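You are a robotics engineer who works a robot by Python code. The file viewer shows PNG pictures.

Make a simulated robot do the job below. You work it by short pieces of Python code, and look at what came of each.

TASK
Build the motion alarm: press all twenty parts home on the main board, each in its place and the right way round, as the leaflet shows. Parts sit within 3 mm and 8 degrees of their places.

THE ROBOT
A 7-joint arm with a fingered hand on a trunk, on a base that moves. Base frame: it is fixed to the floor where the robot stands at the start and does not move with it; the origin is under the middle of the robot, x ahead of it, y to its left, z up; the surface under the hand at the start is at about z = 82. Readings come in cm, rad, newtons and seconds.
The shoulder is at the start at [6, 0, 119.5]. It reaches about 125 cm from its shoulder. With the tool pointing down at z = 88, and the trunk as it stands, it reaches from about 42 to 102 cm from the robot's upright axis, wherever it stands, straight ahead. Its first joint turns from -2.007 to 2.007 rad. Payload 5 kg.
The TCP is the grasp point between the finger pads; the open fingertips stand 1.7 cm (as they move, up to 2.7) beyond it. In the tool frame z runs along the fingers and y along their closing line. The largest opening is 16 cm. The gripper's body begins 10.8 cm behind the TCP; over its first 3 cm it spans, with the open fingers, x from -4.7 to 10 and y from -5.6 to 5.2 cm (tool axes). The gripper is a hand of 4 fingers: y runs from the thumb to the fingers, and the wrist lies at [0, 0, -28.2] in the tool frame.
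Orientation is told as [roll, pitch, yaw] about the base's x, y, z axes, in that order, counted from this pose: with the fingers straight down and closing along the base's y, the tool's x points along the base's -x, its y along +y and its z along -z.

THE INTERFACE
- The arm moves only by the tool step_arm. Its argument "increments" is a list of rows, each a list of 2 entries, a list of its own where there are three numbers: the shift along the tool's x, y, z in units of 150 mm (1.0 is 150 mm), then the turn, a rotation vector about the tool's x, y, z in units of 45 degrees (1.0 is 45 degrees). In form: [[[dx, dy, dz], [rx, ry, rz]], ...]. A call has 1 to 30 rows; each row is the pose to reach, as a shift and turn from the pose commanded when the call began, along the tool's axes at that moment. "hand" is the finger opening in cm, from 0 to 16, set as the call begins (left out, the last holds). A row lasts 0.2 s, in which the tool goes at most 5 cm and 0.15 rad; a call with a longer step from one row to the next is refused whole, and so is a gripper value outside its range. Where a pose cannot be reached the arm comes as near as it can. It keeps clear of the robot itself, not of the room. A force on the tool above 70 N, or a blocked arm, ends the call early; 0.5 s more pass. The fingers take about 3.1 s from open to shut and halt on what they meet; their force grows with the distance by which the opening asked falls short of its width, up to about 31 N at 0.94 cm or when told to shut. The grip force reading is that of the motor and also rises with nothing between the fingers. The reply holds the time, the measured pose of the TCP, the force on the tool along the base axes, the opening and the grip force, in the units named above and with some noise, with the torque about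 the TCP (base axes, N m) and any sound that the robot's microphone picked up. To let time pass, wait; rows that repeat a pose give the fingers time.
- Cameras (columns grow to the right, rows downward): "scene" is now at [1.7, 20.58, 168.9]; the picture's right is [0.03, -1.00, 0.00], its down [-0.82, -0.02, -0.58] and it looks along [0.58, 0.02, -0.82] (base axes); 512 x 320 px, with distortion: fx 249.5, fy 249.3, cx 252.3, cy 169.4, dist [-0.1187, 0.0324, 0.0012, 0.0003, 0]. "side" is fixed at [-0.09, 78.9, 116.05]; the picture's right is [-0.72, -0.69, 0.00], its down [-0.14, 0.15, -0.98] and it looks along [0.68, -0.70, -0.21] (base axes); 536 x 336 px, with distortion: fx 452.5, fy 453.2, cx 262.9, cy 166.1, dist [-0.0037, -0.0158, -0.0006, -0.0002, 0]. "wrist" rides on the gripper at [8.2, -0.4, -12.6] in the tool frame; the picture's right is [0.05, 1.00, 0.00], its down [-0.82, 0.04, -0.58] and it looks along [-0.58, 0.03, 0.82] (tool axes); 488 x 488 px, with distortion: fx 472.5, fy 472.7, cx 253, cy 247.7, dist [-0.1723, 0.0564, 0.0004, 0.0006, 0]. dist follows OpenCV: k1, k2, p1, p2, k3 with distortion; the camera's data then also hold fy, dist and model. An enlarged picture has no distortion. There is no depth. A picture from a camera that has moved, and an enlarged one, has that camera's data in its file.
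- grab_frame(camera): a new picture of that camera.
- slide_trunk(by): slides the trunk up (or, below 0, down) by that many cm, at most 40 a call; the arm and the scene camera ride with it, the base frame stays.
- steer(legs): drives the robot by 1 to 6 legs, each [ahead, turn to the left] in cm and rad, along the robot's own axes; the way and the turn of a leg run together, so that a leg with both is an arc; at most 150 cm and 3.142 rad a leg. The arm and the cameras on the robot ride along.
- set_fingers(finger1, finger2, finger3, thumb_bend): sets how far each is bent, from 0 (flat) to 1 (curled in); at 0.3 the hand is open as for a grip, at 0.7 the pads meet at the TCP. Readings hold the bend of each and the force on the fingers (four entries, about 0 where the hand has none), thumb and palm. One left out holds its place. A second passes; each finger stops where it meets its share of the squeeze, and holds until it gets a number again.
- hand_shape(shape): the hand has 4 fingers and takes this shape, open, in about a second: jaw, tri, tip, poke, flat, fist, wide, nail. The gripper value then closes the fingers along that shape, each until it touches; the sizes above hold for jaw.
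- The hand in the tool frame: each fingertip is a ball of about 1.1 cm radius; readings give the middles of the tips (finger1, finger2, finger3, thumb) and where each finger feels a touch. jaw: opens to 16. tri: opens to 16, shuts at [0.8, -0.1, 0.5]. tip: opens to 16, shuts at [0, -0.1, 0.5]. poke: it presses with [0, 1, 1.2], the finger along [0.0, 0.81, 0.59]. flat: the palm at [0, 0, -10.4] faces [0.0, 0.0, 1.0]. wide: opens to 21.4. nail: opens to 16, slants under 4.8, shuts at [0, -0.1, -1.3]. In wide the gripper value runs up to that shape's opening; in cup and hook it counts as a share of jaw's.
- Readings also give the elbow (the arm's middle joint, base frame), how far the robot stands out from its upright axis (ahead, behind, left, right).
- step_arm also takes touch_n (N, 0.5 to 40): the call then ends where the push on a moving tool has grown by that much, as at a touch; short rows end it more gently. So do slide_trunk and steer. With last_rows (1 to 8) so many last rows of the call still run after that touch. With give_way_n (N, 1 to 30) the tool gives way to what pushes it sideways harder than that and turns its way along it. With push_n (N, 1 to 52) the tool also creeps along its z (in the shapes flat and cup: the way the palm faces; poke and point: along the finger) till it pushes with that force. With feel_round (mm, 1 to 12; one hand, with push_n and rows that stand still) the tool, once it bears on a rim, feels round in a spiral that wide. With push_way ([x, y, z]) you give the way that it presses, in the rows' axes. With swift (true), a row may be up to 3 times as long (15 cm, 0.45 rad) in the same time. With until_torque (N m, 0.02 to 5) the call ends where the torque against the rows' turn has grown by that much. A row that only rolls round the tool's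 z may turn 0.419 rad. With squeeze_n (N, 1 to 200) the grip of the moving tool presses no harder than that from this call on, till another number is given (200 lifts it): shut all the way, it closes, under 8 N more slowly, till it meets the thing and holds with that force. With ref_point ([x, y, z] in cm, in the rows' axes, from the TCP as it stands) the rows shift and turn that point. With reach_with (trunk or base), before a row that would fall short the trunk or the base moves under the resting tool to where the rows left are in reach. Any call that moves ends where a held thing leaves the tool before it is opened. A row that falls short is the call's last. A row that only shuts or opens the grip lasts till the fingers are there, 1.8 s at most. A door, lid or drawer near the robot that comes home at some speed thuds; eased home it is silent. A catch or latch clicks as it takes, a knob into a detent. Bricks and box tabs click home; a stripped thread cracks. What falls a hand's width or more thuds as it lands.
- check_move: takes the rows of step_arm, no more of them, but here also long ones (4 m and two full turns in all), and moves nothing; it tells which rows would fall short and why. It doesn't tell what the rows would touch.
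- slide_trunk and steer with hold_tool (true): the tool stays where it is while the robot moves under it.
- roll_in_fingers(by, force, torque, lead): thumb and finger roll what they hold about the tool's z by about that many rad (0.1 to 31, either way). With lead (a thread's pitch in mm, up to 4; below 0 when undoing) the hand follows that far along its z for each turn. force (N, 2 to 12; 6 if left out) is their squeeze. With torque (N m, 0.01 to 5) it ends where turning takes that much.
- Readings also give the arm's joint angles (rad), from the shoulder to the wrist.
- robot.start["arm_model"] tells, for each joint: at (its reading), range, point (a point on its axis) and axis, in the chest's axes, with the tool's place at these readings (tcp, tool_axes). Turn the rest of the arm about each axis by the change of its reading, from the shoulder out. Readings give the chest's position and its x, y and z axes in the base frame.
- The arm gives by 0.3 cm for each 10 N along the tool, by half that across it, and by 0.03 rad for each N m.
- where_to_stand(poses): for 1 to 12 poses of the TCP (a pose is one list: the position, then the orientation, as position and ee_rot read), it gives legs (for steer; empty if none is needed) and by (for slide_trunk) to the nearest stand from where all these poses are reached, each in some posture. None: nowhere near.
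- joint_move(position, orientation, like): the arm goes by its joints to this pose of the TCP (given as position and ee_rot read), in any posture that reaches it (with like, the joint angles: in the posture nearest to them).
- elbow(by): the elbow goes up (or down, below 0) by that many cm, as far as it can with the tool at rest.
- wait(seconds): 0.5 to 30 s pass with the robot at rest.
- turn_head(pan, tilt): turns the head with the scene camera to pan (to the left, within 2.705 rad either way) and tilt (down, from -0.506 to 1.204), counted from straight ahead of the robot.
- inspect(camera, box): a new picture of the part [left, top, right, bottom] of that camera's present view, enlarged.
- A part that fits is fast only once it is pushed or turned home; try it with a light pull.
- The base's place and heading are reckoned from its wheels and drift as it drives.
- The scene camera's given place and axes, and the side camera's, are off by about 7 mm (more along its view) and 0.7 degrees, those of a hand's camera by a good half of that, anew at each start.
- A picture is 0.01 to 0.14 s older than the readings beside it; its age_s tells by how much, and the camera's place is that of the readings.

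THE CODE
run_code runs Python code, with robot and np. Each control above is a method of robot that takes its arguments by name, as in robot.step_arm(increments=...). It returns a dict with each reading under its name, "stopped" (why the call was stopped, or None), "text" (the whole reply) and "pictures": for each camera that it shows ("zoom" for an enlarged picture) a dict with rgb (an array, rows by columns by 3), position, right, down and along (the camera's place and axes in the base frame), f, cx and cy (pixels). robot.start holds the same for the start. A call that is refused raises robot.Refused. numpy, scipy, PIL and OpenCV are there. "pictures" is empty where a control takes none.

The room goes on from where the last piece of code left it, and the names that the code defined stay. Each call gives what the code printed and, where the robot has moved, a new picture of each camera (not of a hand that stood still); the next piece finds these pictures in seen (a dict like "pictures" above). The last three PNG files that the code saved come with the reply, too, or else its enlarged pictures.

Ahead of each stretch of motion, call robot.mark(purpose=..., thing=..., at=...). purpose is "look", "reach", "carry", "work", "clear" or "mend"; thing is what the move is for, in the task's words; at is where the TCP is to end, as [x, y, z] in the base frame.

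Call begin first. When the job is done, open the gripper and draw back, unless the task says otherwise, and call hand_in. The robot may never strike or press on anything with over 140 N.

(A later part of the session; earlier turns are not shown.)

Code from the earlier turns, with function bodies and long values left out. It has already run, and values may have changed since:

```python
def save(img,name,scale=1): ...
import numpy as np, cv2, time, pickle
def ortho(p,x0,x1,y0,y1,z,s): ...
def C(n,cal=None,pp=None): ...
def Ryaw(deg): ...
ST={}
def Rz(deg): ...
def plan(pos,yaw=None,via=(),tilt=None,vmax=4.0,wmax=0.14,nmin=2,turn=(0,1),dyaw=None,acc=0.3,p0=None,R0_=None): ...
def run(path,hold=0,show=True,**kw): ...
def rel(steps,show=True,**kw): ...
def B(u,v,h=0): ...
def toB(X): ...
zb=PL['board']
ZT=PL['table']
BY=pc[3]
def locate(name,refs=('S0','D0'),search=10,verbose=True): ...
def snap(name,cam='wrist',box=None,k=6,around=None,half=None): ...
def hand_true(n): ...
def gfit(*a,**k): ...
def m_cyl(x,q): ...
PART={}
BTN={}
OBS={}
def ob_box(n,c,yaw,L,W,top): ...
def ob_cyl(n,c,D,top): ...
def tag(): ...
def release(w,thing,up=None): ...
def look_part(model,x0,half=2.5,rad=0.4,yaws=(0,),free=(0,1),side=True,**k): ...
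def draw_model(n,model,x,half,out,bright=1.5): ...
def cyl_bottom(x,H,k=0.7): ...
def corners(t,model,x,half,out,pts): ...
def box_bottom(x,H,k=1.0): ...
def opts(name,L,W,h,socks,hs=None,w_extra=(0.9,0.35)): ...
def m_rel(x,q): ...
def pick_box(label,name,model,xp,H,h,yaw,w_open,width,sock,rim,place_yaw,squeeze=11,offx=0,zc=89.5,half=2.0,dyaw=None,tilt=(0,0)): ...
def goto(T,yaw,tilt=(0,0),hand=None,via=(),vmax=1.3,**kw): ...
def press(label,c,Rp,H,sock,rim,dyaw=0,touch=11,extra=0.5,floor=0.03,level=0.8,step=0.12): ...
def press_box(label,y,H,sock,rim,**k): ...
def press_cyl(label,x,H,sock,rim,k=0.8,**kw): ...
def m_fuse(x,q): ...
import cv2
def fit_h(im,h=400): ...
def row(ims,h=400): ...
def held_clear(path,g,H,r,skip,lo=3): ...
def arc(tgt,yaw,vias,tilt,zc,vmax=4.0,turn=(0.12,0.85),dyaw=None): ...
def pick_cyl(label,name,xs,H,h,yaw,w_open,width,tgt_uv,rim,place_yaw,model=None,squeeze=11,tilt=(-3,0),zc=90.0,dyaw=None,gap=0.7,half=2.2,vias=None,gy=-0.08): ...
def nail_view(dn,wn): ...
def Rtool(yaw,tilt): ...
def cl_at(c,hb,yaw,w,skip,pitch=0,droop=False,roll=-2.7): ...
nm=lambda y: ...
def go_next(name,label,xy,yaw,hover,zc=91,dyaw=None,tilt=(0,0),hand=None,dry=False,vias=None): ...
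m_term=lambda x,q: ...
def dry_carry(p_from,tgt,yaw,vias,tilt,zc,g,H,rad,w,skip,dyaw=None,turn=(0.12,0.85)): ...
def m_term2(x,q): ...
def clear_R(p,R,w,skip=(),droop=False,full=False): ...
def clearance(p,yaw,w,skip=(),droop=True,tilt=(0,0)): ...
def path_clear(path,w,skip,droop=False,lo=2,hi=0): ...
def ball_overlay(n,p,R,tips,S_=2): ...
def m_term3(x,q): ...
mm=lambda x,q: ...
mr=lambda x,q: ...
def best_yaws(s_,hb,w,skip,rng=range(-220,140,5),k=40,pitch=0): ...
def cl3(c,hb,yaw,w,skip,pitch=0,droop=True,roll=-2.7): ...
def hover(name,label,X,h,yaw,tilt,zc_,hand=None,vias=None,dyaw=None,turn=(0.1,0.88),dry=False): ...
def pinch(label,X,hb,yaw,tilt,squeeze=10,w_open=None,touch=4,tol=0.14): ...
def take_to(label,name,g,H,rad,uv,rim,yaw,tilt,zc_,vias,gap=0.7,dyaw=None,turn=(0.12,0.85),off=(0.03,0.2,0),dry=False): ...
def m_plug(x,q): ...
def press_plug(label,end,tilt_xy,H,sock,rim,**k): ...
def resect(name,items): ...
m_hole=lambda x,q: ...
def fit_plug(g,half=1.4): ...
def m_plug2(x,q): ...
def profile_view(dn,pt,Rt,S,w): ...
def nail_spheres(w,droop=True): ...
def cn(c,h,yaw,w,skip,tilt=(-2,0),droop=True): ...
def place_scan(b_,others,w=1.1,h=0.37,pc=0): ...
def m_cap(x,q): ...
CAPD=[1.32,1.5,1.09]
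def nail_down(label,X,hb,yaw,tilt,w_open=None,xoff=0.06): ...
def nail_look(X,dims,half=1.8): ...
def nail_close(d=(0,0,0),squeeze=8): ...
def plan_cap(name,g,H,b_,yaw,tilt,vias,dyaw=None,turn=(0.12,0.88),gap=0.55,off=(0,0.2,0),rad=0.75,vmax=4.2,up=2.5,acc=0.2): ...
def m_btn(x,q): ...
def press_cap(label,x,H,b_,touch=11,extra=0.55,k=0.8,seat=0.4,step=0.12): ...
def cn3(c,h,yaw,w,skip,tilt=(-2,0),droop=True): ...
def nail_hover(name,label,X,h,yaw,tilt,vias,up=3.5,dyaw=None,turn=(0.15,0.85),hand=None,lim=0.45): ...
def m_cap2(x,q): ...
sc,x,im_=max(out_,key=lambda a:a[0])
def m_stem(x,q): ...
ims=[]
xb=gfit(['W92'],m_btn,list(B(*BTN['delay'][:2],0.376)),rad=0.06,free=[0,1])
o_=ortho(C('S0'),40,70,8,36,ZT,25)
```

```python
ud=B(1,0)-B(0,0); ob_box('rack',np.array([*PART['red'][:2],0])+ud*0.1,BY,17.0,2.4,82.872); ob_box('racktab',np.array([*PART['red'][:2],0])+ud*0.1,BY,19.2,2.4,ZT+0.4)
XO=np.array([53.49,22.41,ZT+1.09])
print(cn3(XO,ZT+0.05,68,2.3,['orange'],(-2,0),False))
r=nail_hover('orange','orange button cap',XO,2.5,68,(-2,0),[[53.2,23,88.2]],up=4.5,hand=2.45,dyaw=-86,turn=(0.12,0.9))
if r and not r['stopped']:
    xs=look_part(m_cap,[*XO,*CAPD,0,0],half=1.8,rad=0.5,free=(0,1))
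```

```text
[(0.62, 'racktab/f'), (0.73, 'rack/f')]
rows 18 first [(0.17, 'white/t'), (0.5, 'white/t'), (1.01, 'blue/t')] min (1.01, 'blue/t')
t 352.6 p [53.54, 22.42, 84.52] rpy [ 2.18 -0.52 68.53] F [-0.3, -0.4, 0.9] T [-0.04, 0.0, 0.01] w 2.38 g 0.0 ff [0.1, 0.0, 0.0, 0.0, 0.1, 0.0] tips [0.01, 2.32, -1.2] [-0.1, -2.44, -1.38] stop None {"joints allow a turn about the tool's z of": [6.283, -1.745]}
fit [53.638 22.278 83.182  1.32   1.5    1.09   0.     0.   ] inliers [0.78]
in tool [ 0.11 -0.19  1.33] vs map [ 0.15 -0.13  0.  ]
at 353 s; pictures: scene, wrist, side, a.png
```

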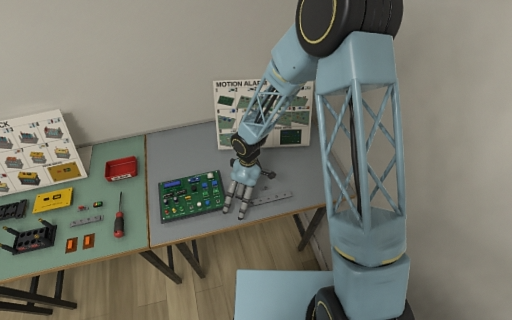

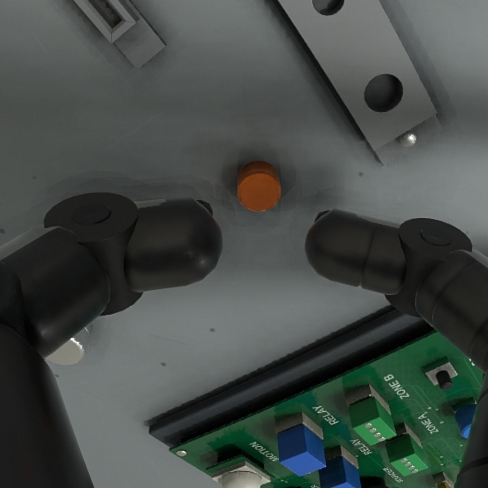

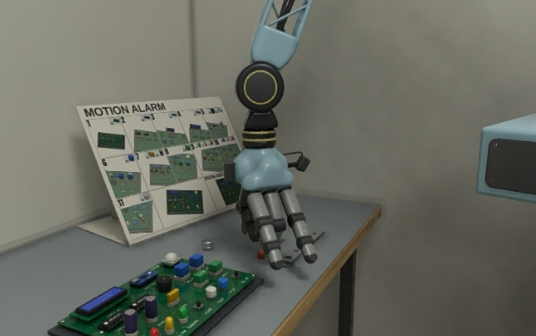

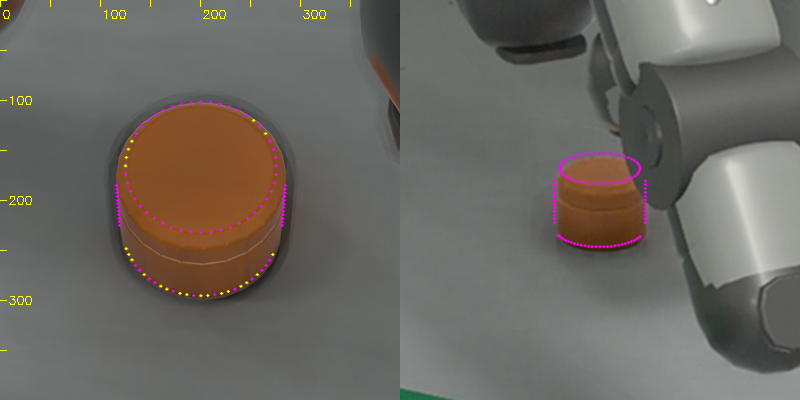

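```python
T=nail_down('orange button cap',xs,1.33,68,(-2,0),xoff=0.08)
x,d=nail_look(xs[:3],CAPD)
```

```text
t 354.0 TCP h 0.1 short by [-0.01 -0.1  -0.04] in tool [ 0.1  -0.03  0.04] [0.0, 0.0, 0.0, 0.0, 0.1, 0.0] [-0.7, 0.0, -0.2] None
fit [53.661 22.35  83.182  1.32   1.5    1.09   0.     0.   ] inliers [0.85]
part top from the pads middle (level axes) [-0.05 -0.02  0.28]
at 354 s; pictures: scene, wrist, side, a.png
```

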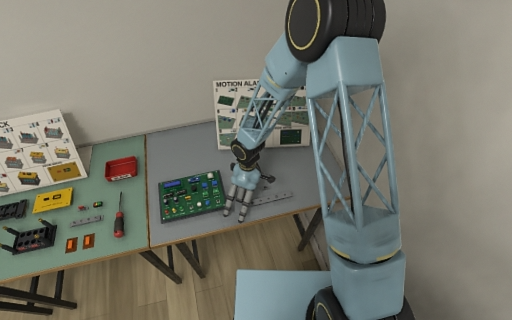

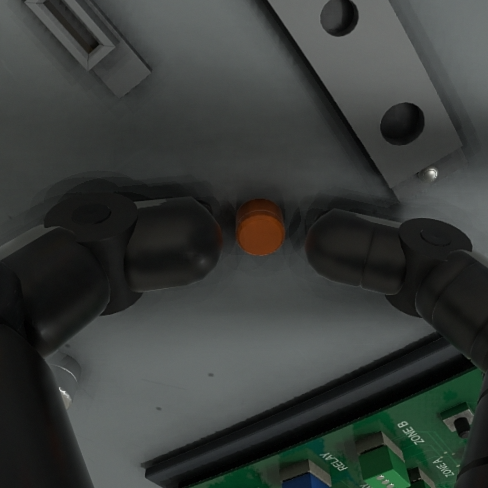

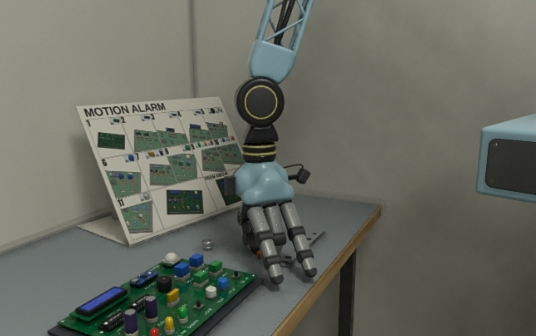

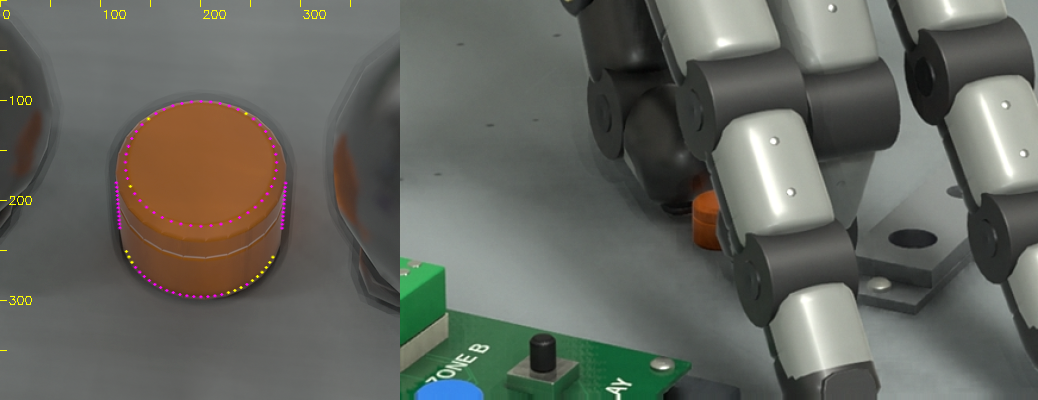

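```python
ok=nail_close([0,0,-0.12],9)
if min(ST['r']['finger forces'][1],ST['r']['finger forces'][4])<6.3: r=rel([[0,0,0]])
g=np.array([0.05,-0.22,-0.85])
pa,tgt=plan_cap('orange',g,1.09,'arm',69,(-2,0),[[51,27,87.8],B(-0.3,-5.6,4.3)],up=4.0,acc=0.3,gap=0.7,off=(-0.1,0.1,0),vmax=3.8)
mc=min(clear_R(p_,R_,1.0,['orange'],i>2)[0] for i,(p_,R_) in enumerate(pa))
if ok and mc>0.4:
    robot.mark(purpose='carry',thing='orange button cap',at=tgt.tolist()); r=run(pa,hold=1)
    if not r['stopped']:
        t=tag(); snap('W'+t,box=[0,0,488,440]); snap('D'+t,'side',around=ST['p'],half=4); locate('W'+t); pt,Rt=hand_true('W'+t); print(t)
        save(row([np.clip(draw_model('W'+t,m_cap2,[*(pt+Rt@g),*CAPD,0,0],1.6,500)*1.5,0,255).astype(np.uint8),C('D'+t)['rgb']],500),'a.png')
```

```text
t 354.9 p [53.41, 22.27, 81.97] rpy [ 1.83  0.17 68.07] F [0.6, -0.7, 1.3] T [-0.01, 0.05, 0.0] w 1.1 g 5.0 ff [0.0, 2.0, 0.0, 0.0, 1.6, 0.0] tips [-0.02, 1.52, -1.14] [-0.01, -1.85, -1.37] stop None {'touch': [None, [-0.01, 0.67, -0.94], None, [0.1, -0.79, -1.01]], "joints allow a turn about the tool's z of": [6.283, -1.745]}
t 355.6 p [53.38, 22.28, 81.96] rpy [ 1.95  0.17 68.07] F [-0.4, -0.6, 1.7] T [0.02, 0.14, -0.05] w 0.99 g 5.7 ff [0.7, 5.3, 0.9, 0.0, 5.1, 0.1] tips [0.0, 1.4, -1.15] [-0.01, -1.79, -1.45] stop None {'mean force': [0.13, -0.04, 0.34], 'touch': [[3.05, 11.19, 0.43], [0.04, 0.63, -0.88], [-2.97, 11.18, 0.4], [0.0, -0.86, -0.93]], "joints allow a turn about the tool's z of": [6.283, -1.745]}
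t 356.3 p [53.37, 22.34, 82.29] rpy [ 2.46  0.17 67.95] F [0.8, -0.2, 3.3] T [0.06, 0.32, 0.02] w 0.81 g 4.9 ff [1.7, 3.8, 1.5, 0.0, 3.7, 0.0] tips [0.0, 1.4, -1.15] [-0.07, -1.82, -1.38] stop None {'mean force': [-1.53, 0.12, 3.23], 'touch': [[3.0, 10.87, 0.65], [0.02, 0.54, -0.85], [-2.91, 11.01, 0.6], [-0.02, -0.86, -0.88]], "joints allow a turn about the tool's z of": [6.283, -1.745]}
rows 11 held (0.74, 'st_arm', 10) first [[-0.0, 0.0, 0.5], [-0.1, 0.2, 2.1], [-0.7, 1.4, 4.3], [-2.1, 4.4, 5.2]]
[(0, 68, (1.25, 'rack/f')), (8, 69, (1.92, 'white/t')), (9, 69, (1.52, 'white/t')), (10, 69, (1.23, 'st_arm/f'))]
t 358.9 p [45.28, 43.68, 85.27] rpy [ 1.6   0.34 68.93] F [0.2, 0.2, -0.5] T [0.02, -0.04, 0.02] w 0.81 g 5.3 ff [0.0, 3.5, 0.1, 0.0, 3.6, 0.0] tips [0.0, 1.4, -1.15] [-0.07, -1.82, -1.38] stop None {'touch': [None, [0.06, 0.53, -0.82], None, [0.07, -0.9, -0.91]], "joints allow a turn about the tool's z of": [5.934, -2.094]}
located W96 565 rms 0.0074 span [18.4 12.4] [-0.0762  0.0038  0.0345 -0.0002  0.001   0.001 ]
96
at 359 s; pictures: scene, wrist, side, a.png
```

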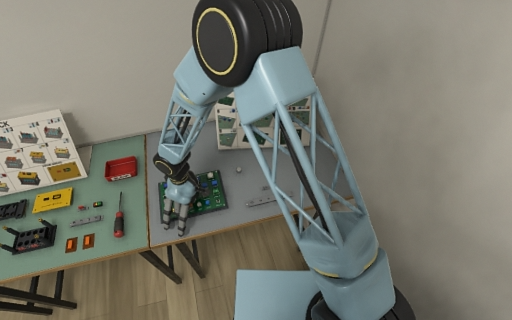

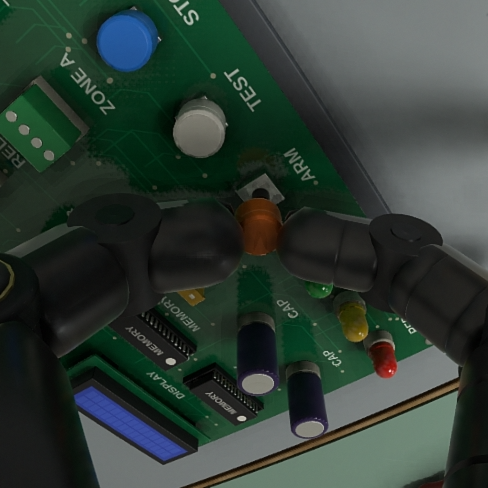

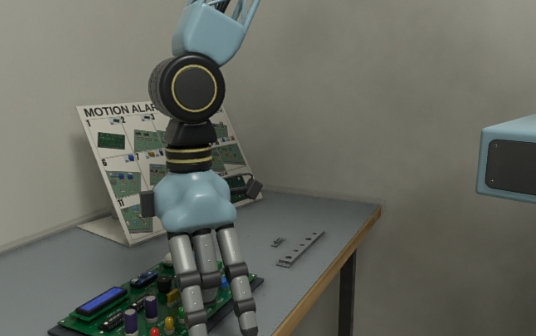

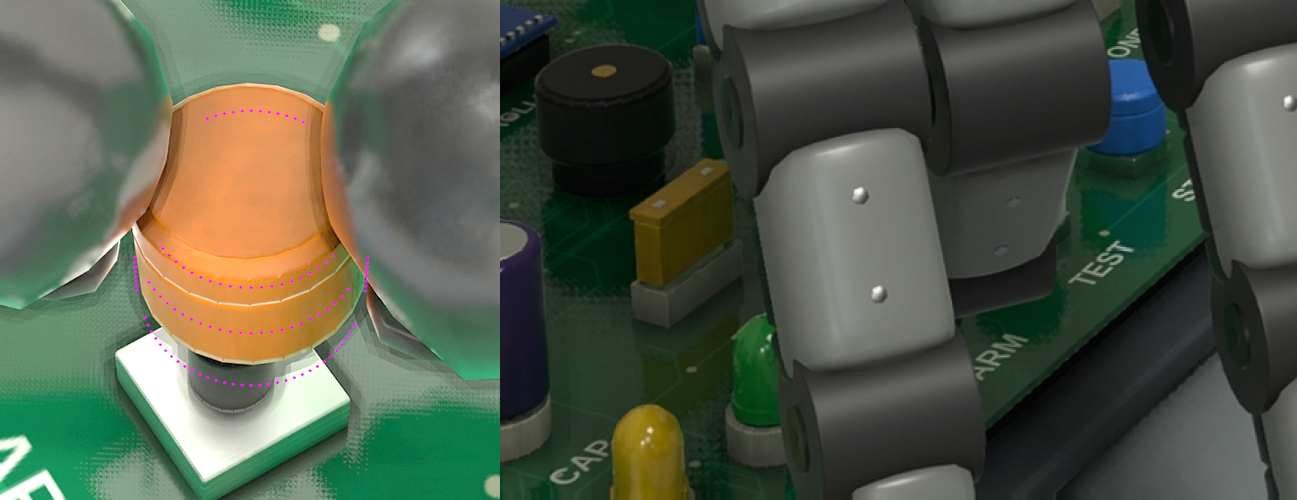

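```python
ims=[]
xw=gfit(['W96'],m_cap2,[*B(*BTN['test'][:2],1.48),*CAPD,0,0],axes=(0,1),rad=0.08,free=[0,1,2],show=ims,out=400,half=1.3,bright=1.5); print('white by size',toB(xw[:3]).round(3))
xw=gfit(['W96','D96'],m_cap2,[*B(*BTN['stop'][:2],1.48),*CAPD,0,0],axes=(0,1),rad=0.08,free=[0,1,2],show=ims,out=400,half=1.3,bright=1.5); print('blue',toB(xw[:3]).round(3))
for fr,z0 in (([0,1,2,6,7],-0.95),([0,1,2],-0.95),([0,1,6,7],-0.95),([0,1,6,7],-1.05)):
    im_=[]; xx=gfit(['W96'],m_cap2,[*(pt+Rt@[-0.05,-0.2,z0]),*CAPD,0,0],axes=(0,1),rad=0.16,free=fr,show=im_,out=400,half=1.3,bright=1.5)
    print('  in tool',((xx[:3]-pt)@Rt).round(2),'bottom',toB(cyl_bottom(xx,1.09,1)).round(3))
    if len(fr)==5: x=xx; ims+=im_
save(row(ims,400),'a.png'); print(BTN['arm'])
```

```text
fit [46.262 40.323 85.489  1.32   1.5    1.09   0.     0.   ] inliers [0.71]
white by size [ 2.83  -5.462  1.802]
fit [47.287 37.311 85.184  1.32   1.5    1.09   0.     0.   ] inliers [0.59, 0.74]
blue [ 6.01  -5.355  1.498]
fit [45.526 43.558 86.412  1.32   1.5    1.09  -2.4   -1.557] inliers [0.79]
  in tool [ 0.06 -0.18 -1.17] bottom [-0.427 -5.214  1.637]
fit [45.548 43.605 86.327  1.32   1.5    1.09   0.     0.   ] inliers [0.67]
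  in tool [ 0.01 -0.19 -1.09] bottom [-0.518 -5.194  1.55 ]
fit [45.562 43.687 86.188  1.32   1.5    1.09  -3.079 -1.453] inliers [0.78]
  in tool [-0.07 -0.17 -0.95] bottom [-0.528 -5.148  1.414]
fit [45.548 43.629 86.288  1.32   1.5    1.09  -2.73  -1.218] inliers [0.69]
  in tool [-0.01 -0.18 -1.05] bottom [-0.484 -5.18   1.513]
[-0.41725236 -5.38312461  1.03904491  0.56914148  0.37469091  1.23060975]
at 359 s; pictures: a.png
```

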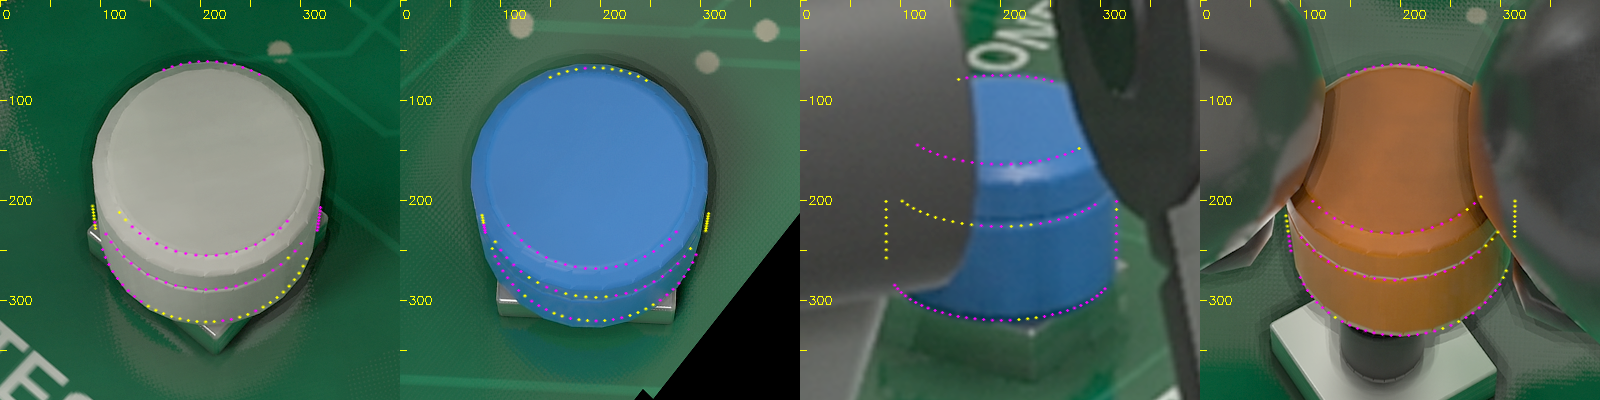

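```python
x=gfit(['W96'],m_cap2,[*(pt+Rt@[-0.04,-0.18,-1.0]),*CAPD,-2.9,-1.3],axes=(0,1),rad=0.04,free=[0,1,6,7]); print(toB(cyl_bottom(x,1.09,1)).round(3))
r=press_cap('orange button cap',x,1.09,'arm',k=0.6,touch=12,extra=0.55)
```

```text
fit [45.554 43.658 86.239  1.32   1.5    1.09  -2.878 -1.549] inliers [0.76]
[-0.506 -5.161  1.464]
shift [-0.19 -0.15] free 0.27 to seat 1.06
t 362.4 p [45.23, 43.21, 83.9] rpy [ 3.04 -0.97 68.93] F [-0.2, 0.5, 6.9] T [-0.04, -0.01, -0.01] w 1.1 g 9.0 ff [0.0, 9.8, 0.0, 0.0, 9.5, 0.0] tips [0.03, 1.38, -1.31] [0.0, -1.77, -1.55] stop None {'touch': [None, [0.0, 0.6, -1.12], None, [-0.02, -0.83, -1.11]], "joints allow a turn about the tool's z of": [5.934, -1.92]}
sank 1.37 heard None
at 362 s; pictures: scene, wrist, side, a.png
```

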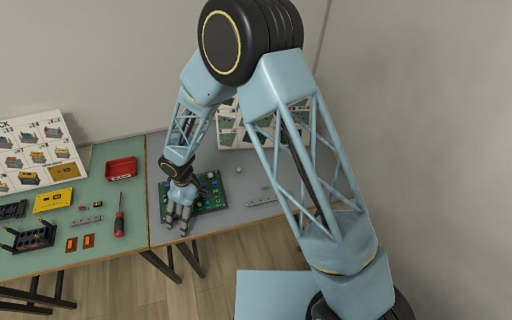

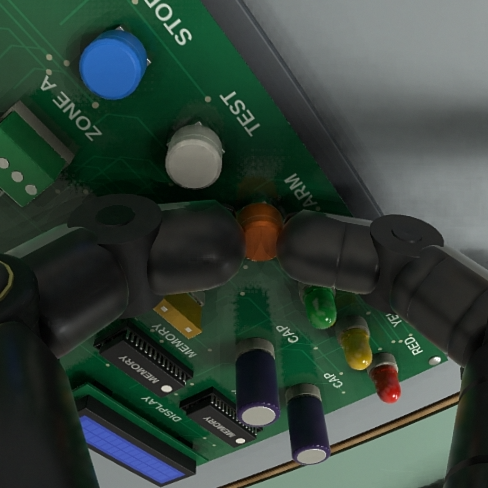

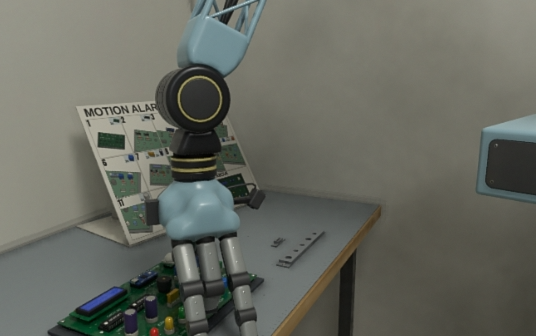

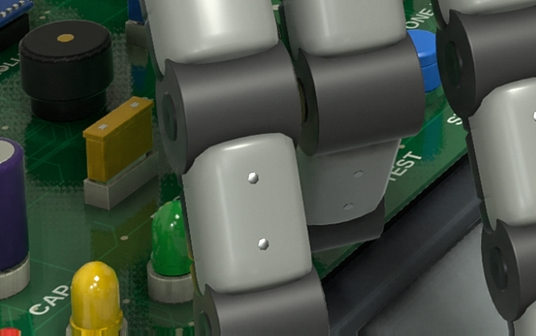

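```python
t=tag(); snap('W'+t,box=[0,0,488,440]); locate('W'+t); pt,Rt=hand_true('W'+t); ims=[]
xx=gfit(['W'+t],m_cap2,[*B(*BTN['arm'][:2],1.49),*CAPD,0,0],axes=(0,1),rad=0.12,free=[0,1,6,7],show=ims,out=500,half=1.4,bright=1.6)
print(toB(xx[:3]).round(3),'in tool',((xx[:3]-pt)@Rt).round(2),'tcp',toB(pt).round(2)); save(ims[0],'a.png')
```

```text
located W98 521 rms 0.0073 span [18.3 12.4] [ 0.1146  0.1788  0.1439 -0.     -0.0001  0.    ]
fit [45.408 43.427 85.177  1.32   1.5    1.09  -2.318  0.931] inliers [0.62]
[-0.388 -5.38   1.49 ] in tool [-0.06 -0.15 -1.29] tcp [-0.49 -5.57  0.21]
at 362 s; pictures: a.png
```

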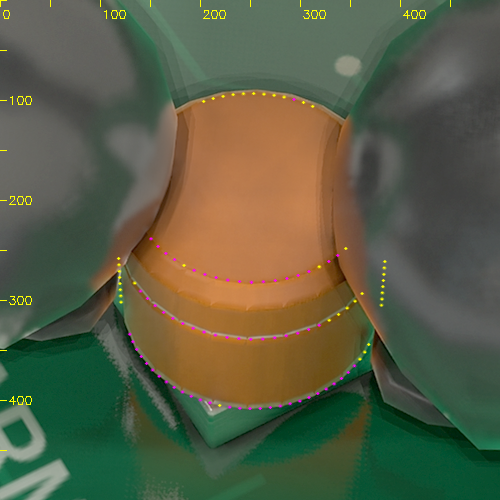

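```python
robot.mark(purpose='work',thing='orange button cap',at=(ST['p']-[0,0,0.15]).tolist())
r=rel([[0,0,-0.1],[0,0,-0.2],[0,0,-0.28]],touch_n=7); print(r.get('heard'))
```

```text
t 363.3 p [45.27, 43.42, 83.79] rpy [ 3.04 -0.97 68.93] F [0.4, -0.9, 11.0] T [0.01, 0.0, 0.05] w 1.16 g 9.0 ff [0.0, 11.5, 0.1, 0.0, 11.5, 0.0] tips [0.03, 1.38, -1.31] [0.0, -1.77, -1.55] stop None {'touch': [None, [-0.03, 0.74, -1.19], None, [0.05, -0.76, -1.26]], "joints allow a turn about the tool's z of": [5.934, -1.92], 'heard': 'snap'}
snap
at 363 s; pictures: scene, wrist, side
```

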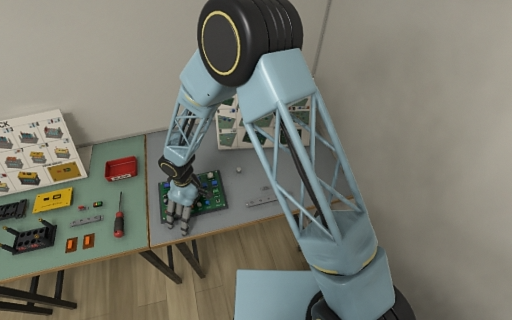

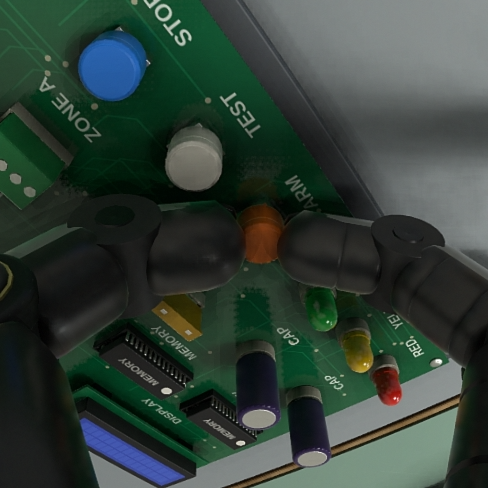

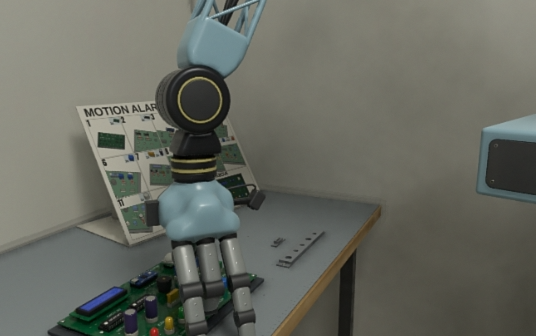

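```python
release(2.05,'orange button cap'); print(ST['r'].get('touch'))
ob_cyl('orange',B(*BTN['arm'][:2]),1.5,zb+1.5)
for yw in (45,50,53,56,59,62,65,165,170,175): print(yw,[cn3(B(*BTN['delay'][:2]),zb+0.5,yw,1.7,['s_delay','st_delay'],(-2,pc)) for pc in (0,10)],cn3(B(*BTN['delay'][:2]),zb+0.65,yw,2.6,['s_delay','st_delay'],droop=False)[0])
for yw in (60,70,75,80,85,90,95,100,110): print(yw,[cn3(PART['knob'],ZT+0.3,yw,3.0,['knob'],(-2,pc),False) for pc in (0,10)],cn3(PART['knob'],ZT+0.3,yw,2.0,['knob'],(-2,0),True)[0])
```

```text
released 364.2 [45.19, 43.47, 83.58] [0.1, 0.0, 0.1, 0.0, 0.0, 0.1] 1.7 None
None
45 [[(-0.71, 'board/s'), (-0.12, 'mat/s')], [(-1.1, 'board/s'), (-0.63, 'mat/s')]] (0.24, 'blue/f')
50 [[(-0.71, 'board/s'), (-0.12, 'mat/s')], [(-1.1, 'board/s'), (-0.63, 'mat/s')]] (0.47, 'blue/f')
53 [[(-0.6, 'board/s'), (-0.12, 'mat/s')], [(-0.7, 'board/s'), (-0.63, 'mat/s')]] (0.61, 'blue/f')
56 [[(-0.2, 'board/s'), (-0.12, 'mat/s')], [(-0.63, 'mat/s'), (-0.2, 'board/s')]] (0.53, 'tB/t')
59 [[(-0.06, 'mat/s'), (0.26, 'board/s')], [(-0.47, 'mat/s'), (0.09, 'tB/t')]] (0.38, 'tB/t')
62 [[(0.18, 'mat/s'), (0.23, 'tB/t')], [(-0.09, 'mat/s'), (-0.06, 'tB/t')]] (0.23, 'tB/t')
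65 [[(0.08, 'tB/t'), (0.52, 'mat/s')], [(-0.21, 'tB/t'), (0.34, 'mat/s')]] (0.08, 'tB/t')
165 [[(-0.2, 'tA/t'), (0.23, 'blue/t')], [(-0.04, 'blue/t'), (0.02, 'tA/t')]] (-0.22, 'tA/t')
170 [[(-0.0, 'blue/t'), (0.05, 'tA/t')], [(-0.25, 'blue/t'), (0.32, 'tA/t')]] (-0.0, 'tA/t')
175 [[(-0.21, 'blue/t'), (0.35, 'tA/t')], [(-0.42, 'blue/t'), (0.25, 'st_stop/t')]] (-0.22, 'blue/t')
60 [[(-0.66, 's_relR/s'), (-0.61, 'relB/s')], [(-1.05, 'board/s'), (-0.83, 's_relR/s')]] (-1.1, 'board/s')
70 [[(-0.9, 's_zB/s'), (-0.77, 'tB/s')], [(-1.05, 'board/s'), (-0.94, 's_zB/s')]] (-1.1, 'board/s')
75 [[(-0.51, 'board/s'), (-0.15, 's_zB/s')], [(-1.05, 'board/s'), (-0.46, 'mat/s')]] (-1.1, 'mat/s')
80 [[(-0.33, 'board/s'), (0.09, 'mat/s')], [(-0.82, 'board/s'), (-0.46, 'mat/s')]] (-0.9, 'mat/s')
85 [[(0.15, 'mat/s'), (0.41, 'board/s')], [(-0.44, 'mat/s'), (0.05, 'board/s')]] (-0.24, 'mat/s')
90 [[(0.68, 'mat/s'), (1.3, 'board/s')], [(0.17, 'mat/s'), (0.99, 'board/s')]] (0.59, 'mat/s')
95 [[(1.5, 'rack/s'), (1.51, 'mat/s')], [(1.08, 'mat/s'), (1.86, 'rack/s')]] (1.48, 'mat/s')
100 [[(1.57, 'rack/s'), (1.79, 'racktab/s')], [(1.9, 'rack/s'), (2.08, 'mat/s')]] (1.57, 'rack/s')
110 [[(1.97, 'rack/s'), (1.99, 'racktab/s')], [(1.77, 'racktab/s'), (2.2, 'rack/s')]] (1.97, 'rack/s')
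at 364 s; pictures: scene, wrist, side
```

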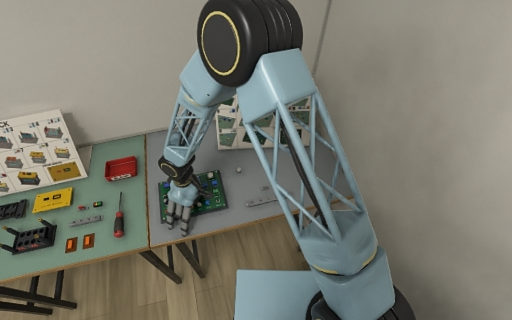

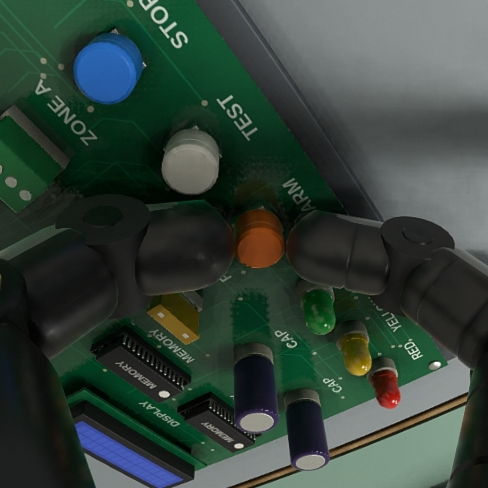

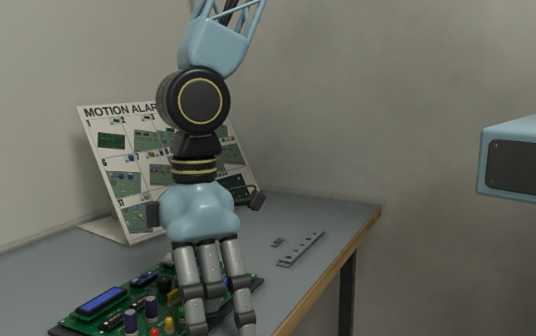

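```python
print([(yw,cn3(B(*BTN['delay'][:2]),zb+0.5,yw,1.7,['s_delay','st_delay'],(-2,-6))) for yw in (58,60,62,64)],cn3(PART['knob'],ZT+0.3,97,3.0,['knob'],(-2,-6),False))
XK=np.array([*PART['knob'][:2],ZT+1.62]); TK=(-2,-6)
r=nail_hover('knob','silver knob',XK+[0.1,-0.1,0],3.0,97,TK,[[55,35,89],[63.7,26.6,88.8]],up=5,hand=2.95,turn=(0.2,0.85))
if r and not r['stopped']:
    xs=look_part(m_cap,[*XK,1.9,2.1,1.62,0,0],half=2.0,rad=0.5,free=(0,1,3,4,5))
```

```text
[(58, [(0.21, 'mat/s'), (0.23, 'board/s')]), (60, [(0.29, 'mat/s'), (0.5, 'tB/t')]), (62, [(0.4, 'tB/t'), (0.43, 'mat/s')]), (64, [(0.3, 'tB/t'), (0.62, 'mat/s')])] [(1.33, 'rack/s'), (1.53, 'racktab/s')]
rows 10 first [(0.53, 'white/t'), (1.56, 'orange/f'), (2.91, 'tA/t')] min (2.91, 'tA/t')
t 366.8 p [63.89, 26.03, 85.11] rpy [ 1.78 -6.36 96.54] F [0.6, 0.6, -1.0] T [0.04, 0.04, 0.01] w 2.91 g 0.0 ff [0.0, 0.0, 0.0, 0.1, 0.0, 0.1] tips [0.03, 2.49, -1.19] [-0.03, -2.79, -1.36] stop None {"joints allow a turn about the tool's z of": [6.283, -1.047]}
fit [63.952 26.285 83.712  1.886  2.099  1.726  0.     0.   ] inliers [0.93]
in tool [-0.09 -0.13  1.41] vs map [ 0.09 -0.14  0.  ]
at 367 s; pictures: scene, wrist, side, a.png
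```

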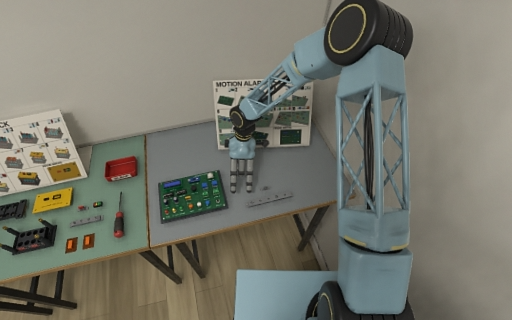

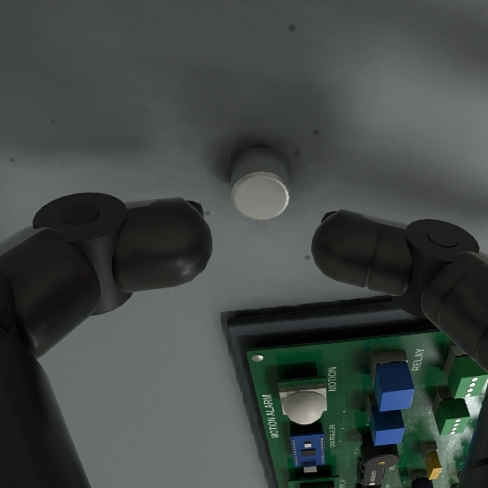

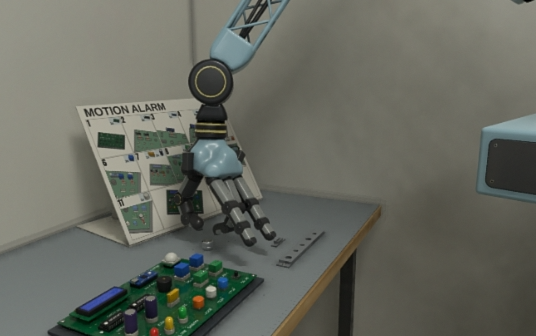

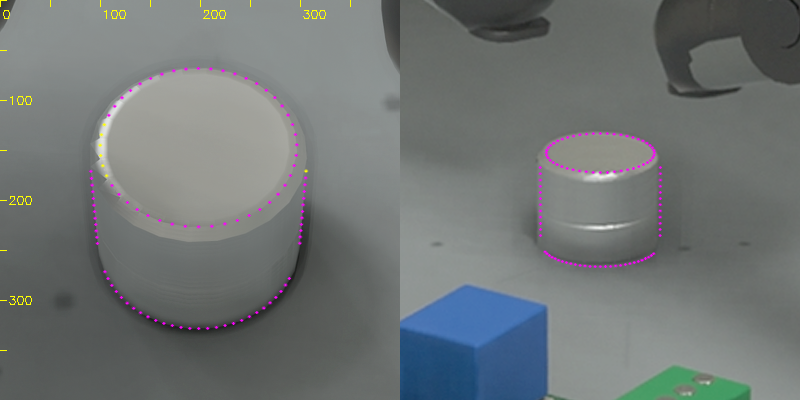

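```python
t=tag(); snap('W'+t,box=[150,120,488,488]); snap('D'+t,'side',around=XK,half=3.5); locate('W'+t); pt,Rt=hand_true('W'+t); ims=[]
xk=gfit(['W'+t,'D'+t],m_cap,[*PART['knob'][:2],ZT+1.7,1.88,2.1,1.7,0,0],axes=(0,1,2),rad=0.12,free=[0,1,2,3,4,5],show=ims,out=400,half=1.8,bright=1.5)
KD=list(xk[3:6]); err=pt-ST['p']; print('top h',xk[2]-ZT,'tcp err',err.round(2)); save(row(ims,400),'b.png')
Xr=xk[:3]-err
T=nail_down('silver knob',Xr,1.68-err[2],97,TK,xoff=0.04)
t=tag(); snap('W'+t,box=[150,120,488,488]); locate('W'+t); pt,Rt=hand_true('W'+t); mid=pt+Rt@[0,-0.12,-1.28]; d=(xk[:3]-mid)@Ryaw(97); print('top from pads middle',d.round(2))
save(draw_model('W'+t,m_cap,xk,2.2,500),'a.png')
```

```text
located W100 343 rms 0.008 span [19.9 11.9] [-0.0191  0.1244  0.0155 -0.0008  0.0035  0.0017]
fit [63.89  26.4   83.778  1.892  2.099  1.728  0.     0.   ] inliers [0.93, 0.94]
top h 1.6854991386373825 tcp err [-0.05  0.1   0.08]
t 368.4 TCP h 0.38 short by [-0.04 -0.09 -0.05] in tool [0.09 0.05 0.04] [0.0, 0.0, 0.1, 0.0, 0.0, 0.0] [0.5, -0.3, 0.3] None
located W101 182 rms 0.0066 span [9.8 8. ] [ 0.0928  0.0765  0.0315  0.0021 -0.0006  0.0001]
top from pads middle [-0.01  0.01 -0.03]
at 368 s; pictures: scene, wrist, side, b.png, a.png
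```

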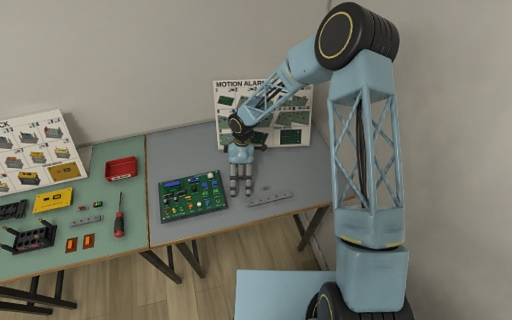

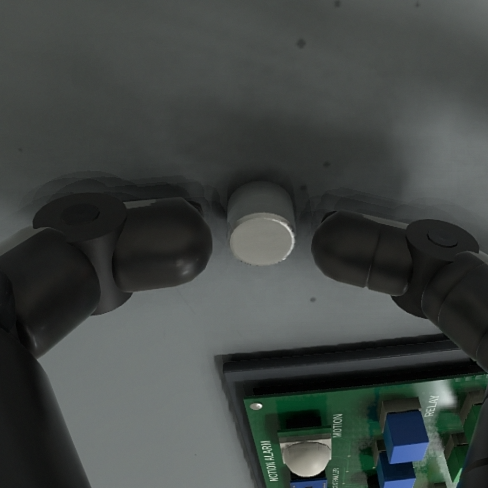

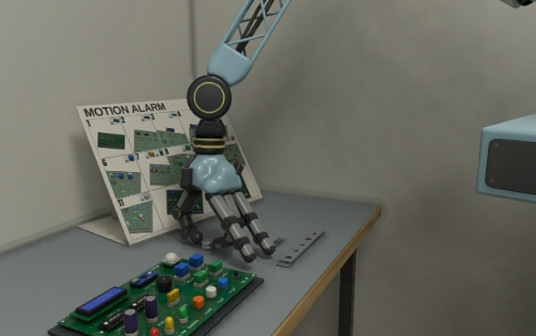

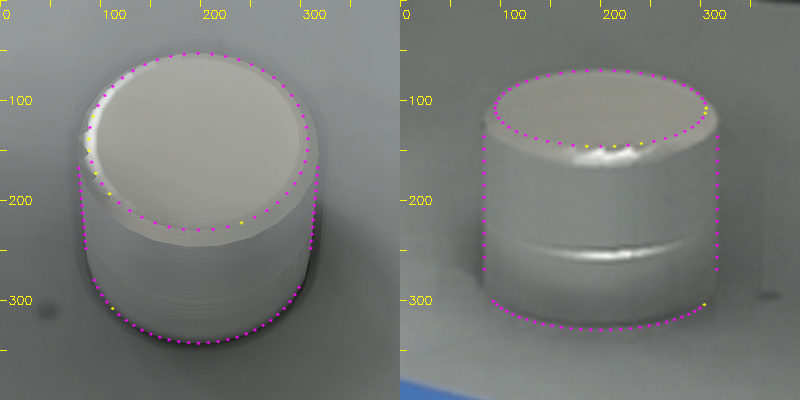

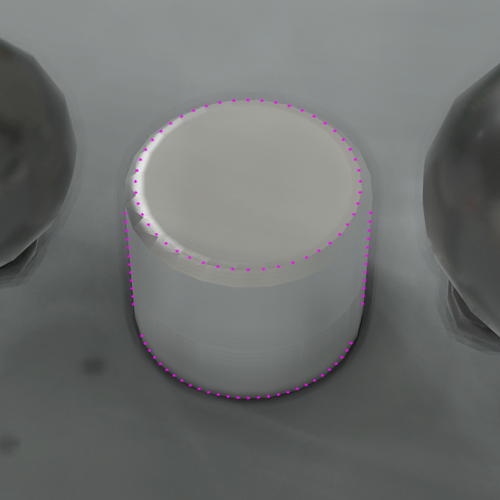

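```python
ok=nail_close([0,0,-0.06],10)
t=tag(); snap('W'+t,box=[150,120,488,488]); locate('W'+t); pt,Rt=hand_true('W'+t); ims=[]
xk2=gfit(['W'+t],m_cap,xk,rad=0.12,free=[0,1],show=ims,out=400,half=1.8,bright=1.5); g=(xk2[:3]-pt)@Rt; print('g',g.round(2)); tk=t
pa,tgt=plan_cap('knob',g,1.7,'delay',62,TK,[[60,28,88.6],B(10.1,-5.5,4.9)],up=4.5,acc=0.3,gap=0.6,off=(-0.05,0.1,0),vmax=3.6,rad=1.05,turn=(0.15,0.85))
mc=min(clear_R(p_,R_,1.8,['knob'],i>2)[0] for i,(p_,R_) in enumerate(pa))
if ok and mc>0.4:
    robot.mark(purpose='carry',thing='silver knob',at=tgt.tolist()); r=run(pa,hold=1)
    if not r['stopped']:
        t=tag(); snap('W'+t,box=[0,0,488,440]); snap('D'+t,'side',around=ST['p'],half=4); locate('W'+t); pt,Rt=hand_true('W'+t); print(t)
        x=gfit(['W'+t],m_cap,[*(pt+Rt@g),*KD,0,0],rad=0.1,free=[0,1,6,7],show=ims,out=400,half=1.8,bright=1.5)
        print('in tool',((x[:3]-pt)@Rt).round(2),'bottom',toB(cyl_bottom(x,1.7,1)).round(3),BTN['delay'][:2])
        save(row(ims+[draw_model('D'+t,m_cap,x,2.5,400)],450),'a.png')
```

```text
t 369.7 p [63.83, 26.5, 82.37] rpy [ 2.06 -5.96 97.12] F [-0.7, -0.4, -0.3] T [0.01, -0.02, 0.01] w 1.7 g 10.2 ff [0.0, 6.0, 0.1, 0.1, 6.1, 0.0] tips [-0.01, 1.6, -1.3] [-0.03, -2.25, -1.55] stop None {'touch': [None, [0.03, 0.86, -1.28], None, [0.0, -1.13, -1.36]], "joints allow a turn about the tool's z of": [6.283, -1.047]}
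located W102 169 rms 0.0091 span [10.4  8. ] [ 0.1119  0.0769 -0.0194  0.0031 -0.0008 -0.0001]
fit [63.998 26.428 83.778  1.892  2.099  1.728  0.     0.   ] inliers [0.55]
g [-0.04 -0.21 -1.38]
rows 9 held (0.64, 'st_delay', 8) first [[-0.0, 0.0, 0.7], [-0.2, 0.1, 2.6], [-1.8, 0.7, 5.3], [-5.0, 2.1, 6.0]]
[(0, 97, (1.8, 'rack/s')), (7, 62, (1.64, 'tB/t')), (8, 62, (1.17, 'tB/t'))]
t 372.2 p [48.14, 33.52, 85.65] rpy [ 2.01 -5.79 62.11] F [-1.4, -0.6, -0.8] T [-0.01, 0.01, 0.01] w 1.45 g 9.9 ff [0.1, 8.0, 0.1, 0.1, 7.8, 0.0] tips [0.02, 1.58, -1.21] [0.05, -2.17, -1.37] stop None {'touch': [None, [0.0, 0.96, -1.23], None, [0.06, -1.29, -1.15]], "joints allow a turn about the tool's z of": [6.109, -2.094]}
located W103 628 rms 0.0069 span [22.8 16. ] [0.1119 0.1054 0.0689 0.0021 0.0014 0.0005]
103
fit [48.243 33.414 87.021  1.892  2.099  1.728  0.411  1.288] inliers [0.66]
in tool [ 0.   -0.23 -1.39] bottom [ 9.995 -5.602  1.635] [ 9.96968223 -5.39506612]
at 372 s; pictures: scene, wrist, side, a.png
```

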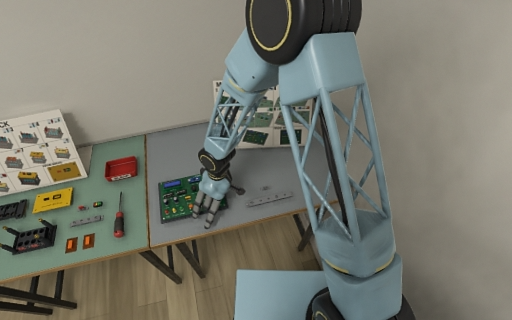

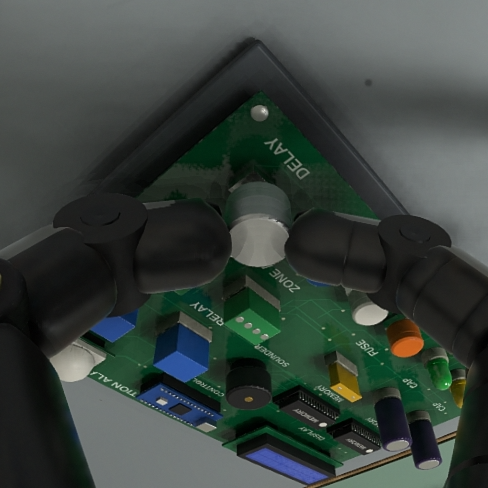

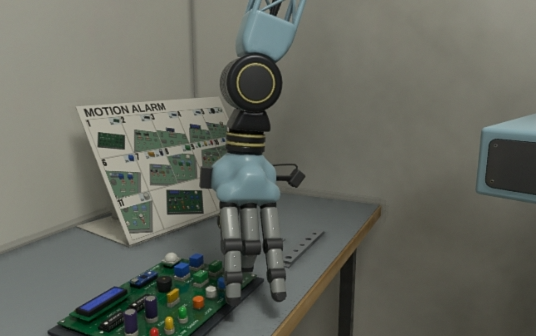

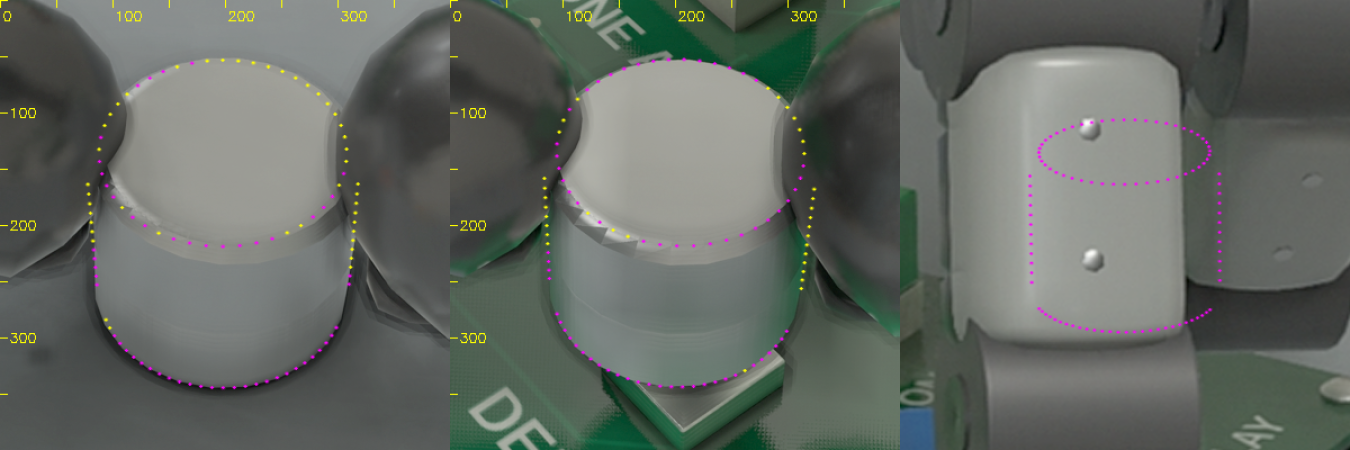

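```python
x2=x.copy(); dv=x[:3]-C('W103')['position']; x2[:3]+=dv/np.linalg.norm(dv)*0.03
r=press_cap('silver knob',x2,1.7,'delay',k=0.5,touch=12,extra=0.7)
```

```text
shift [0.18 0.07] free 0.42 to seat 1.21
t 375.6 p [48.37, 33.7, 84.22] rpy [ 1.09 -6.13 62.22] F [-1.9, -0.1, 9.7] T [-0.02, -0.05, -0.03] w 1.68 g 10.2 ff [0.0, 12.0, 0.0, 0.1, 11.6, 0.0] tips [-0.01, 1.54, -1.32] [0.01, -2.22, -1.5] stop None {'touch': [None, [-0.01, 0.87, -1.36], None, [-0.02, -1.2, -1.53]], "joints allow a turn about the tool's z of": [6.109, -2.094], 'heard': 'snap'}
sank 1.43 heard snap
at 376 s; pictures: scene, wrist, side, a.png
```

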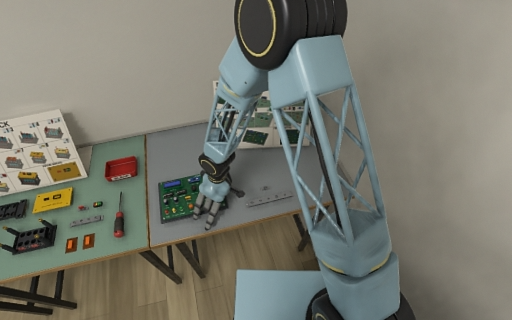

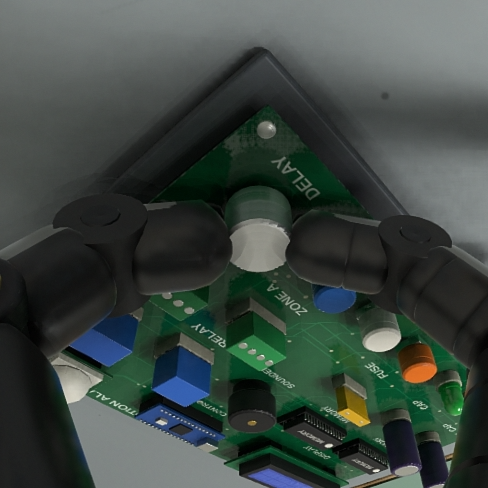

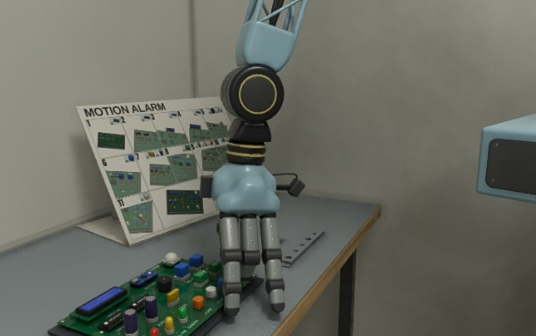

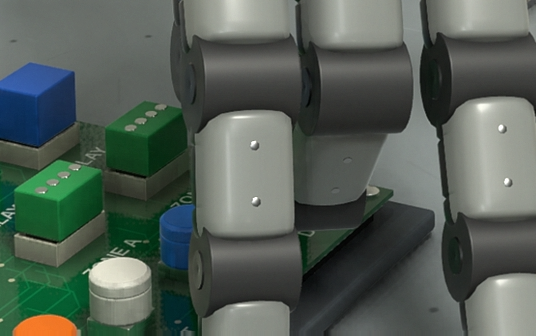

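```python
r=release(2.8,'silver knob')
if r['gripper_width']<2.3: r=rel([[0,0,0]],show=False)
ob_cyl('knob',B(*BTN['delay'][:2]),2.1,zb+2.1)
p0=ST['p']; T=np.array([49.,24,101])
pa=plan(T,85,via=[[p0[0],p0[1],93]],tilt=(0,0),turn=(0.35,1),vmax=3.5)
print([clear_R(p_,R_,2.8+0.9*(i+2),['knob']) for i,(p_,R_) in enumerate(pa[:5])])
robot.mark(purpose='clear',thing='motion alarm',at=T.tolist())
r=run(pa,hand=8)
```

```text
released 376.5 [48.43, 33.6, 84.07] [0.0, 0.4, 0.1, 0.0, 0.3, 0.0] 2.01 None
[(0.42, 'tB/t'), (1.63, 'tB/t'), (4.47, 'tB/t'), (7.71, 'tB/t'), (10.85, 'tB/t')]
t 379.6 p [48.95, 24.1, 100.96] rpy [-0.06 -0.23 84.74] F [1.1, 0.3, 0.4] T [-0.04, 0.01, 0.01] w 7.99 g 0.0 ff [0.0, 0.0, 0.0, 0.0, 0.1, 0.0] tips [0.0, 5.05, 0.61] [-0.03, -5.33, 0.44] stop None {"joints allow a turn about the tool's z of": [6.283, -1.571]}
at 380 s; pictures: scene, wrist, side
```

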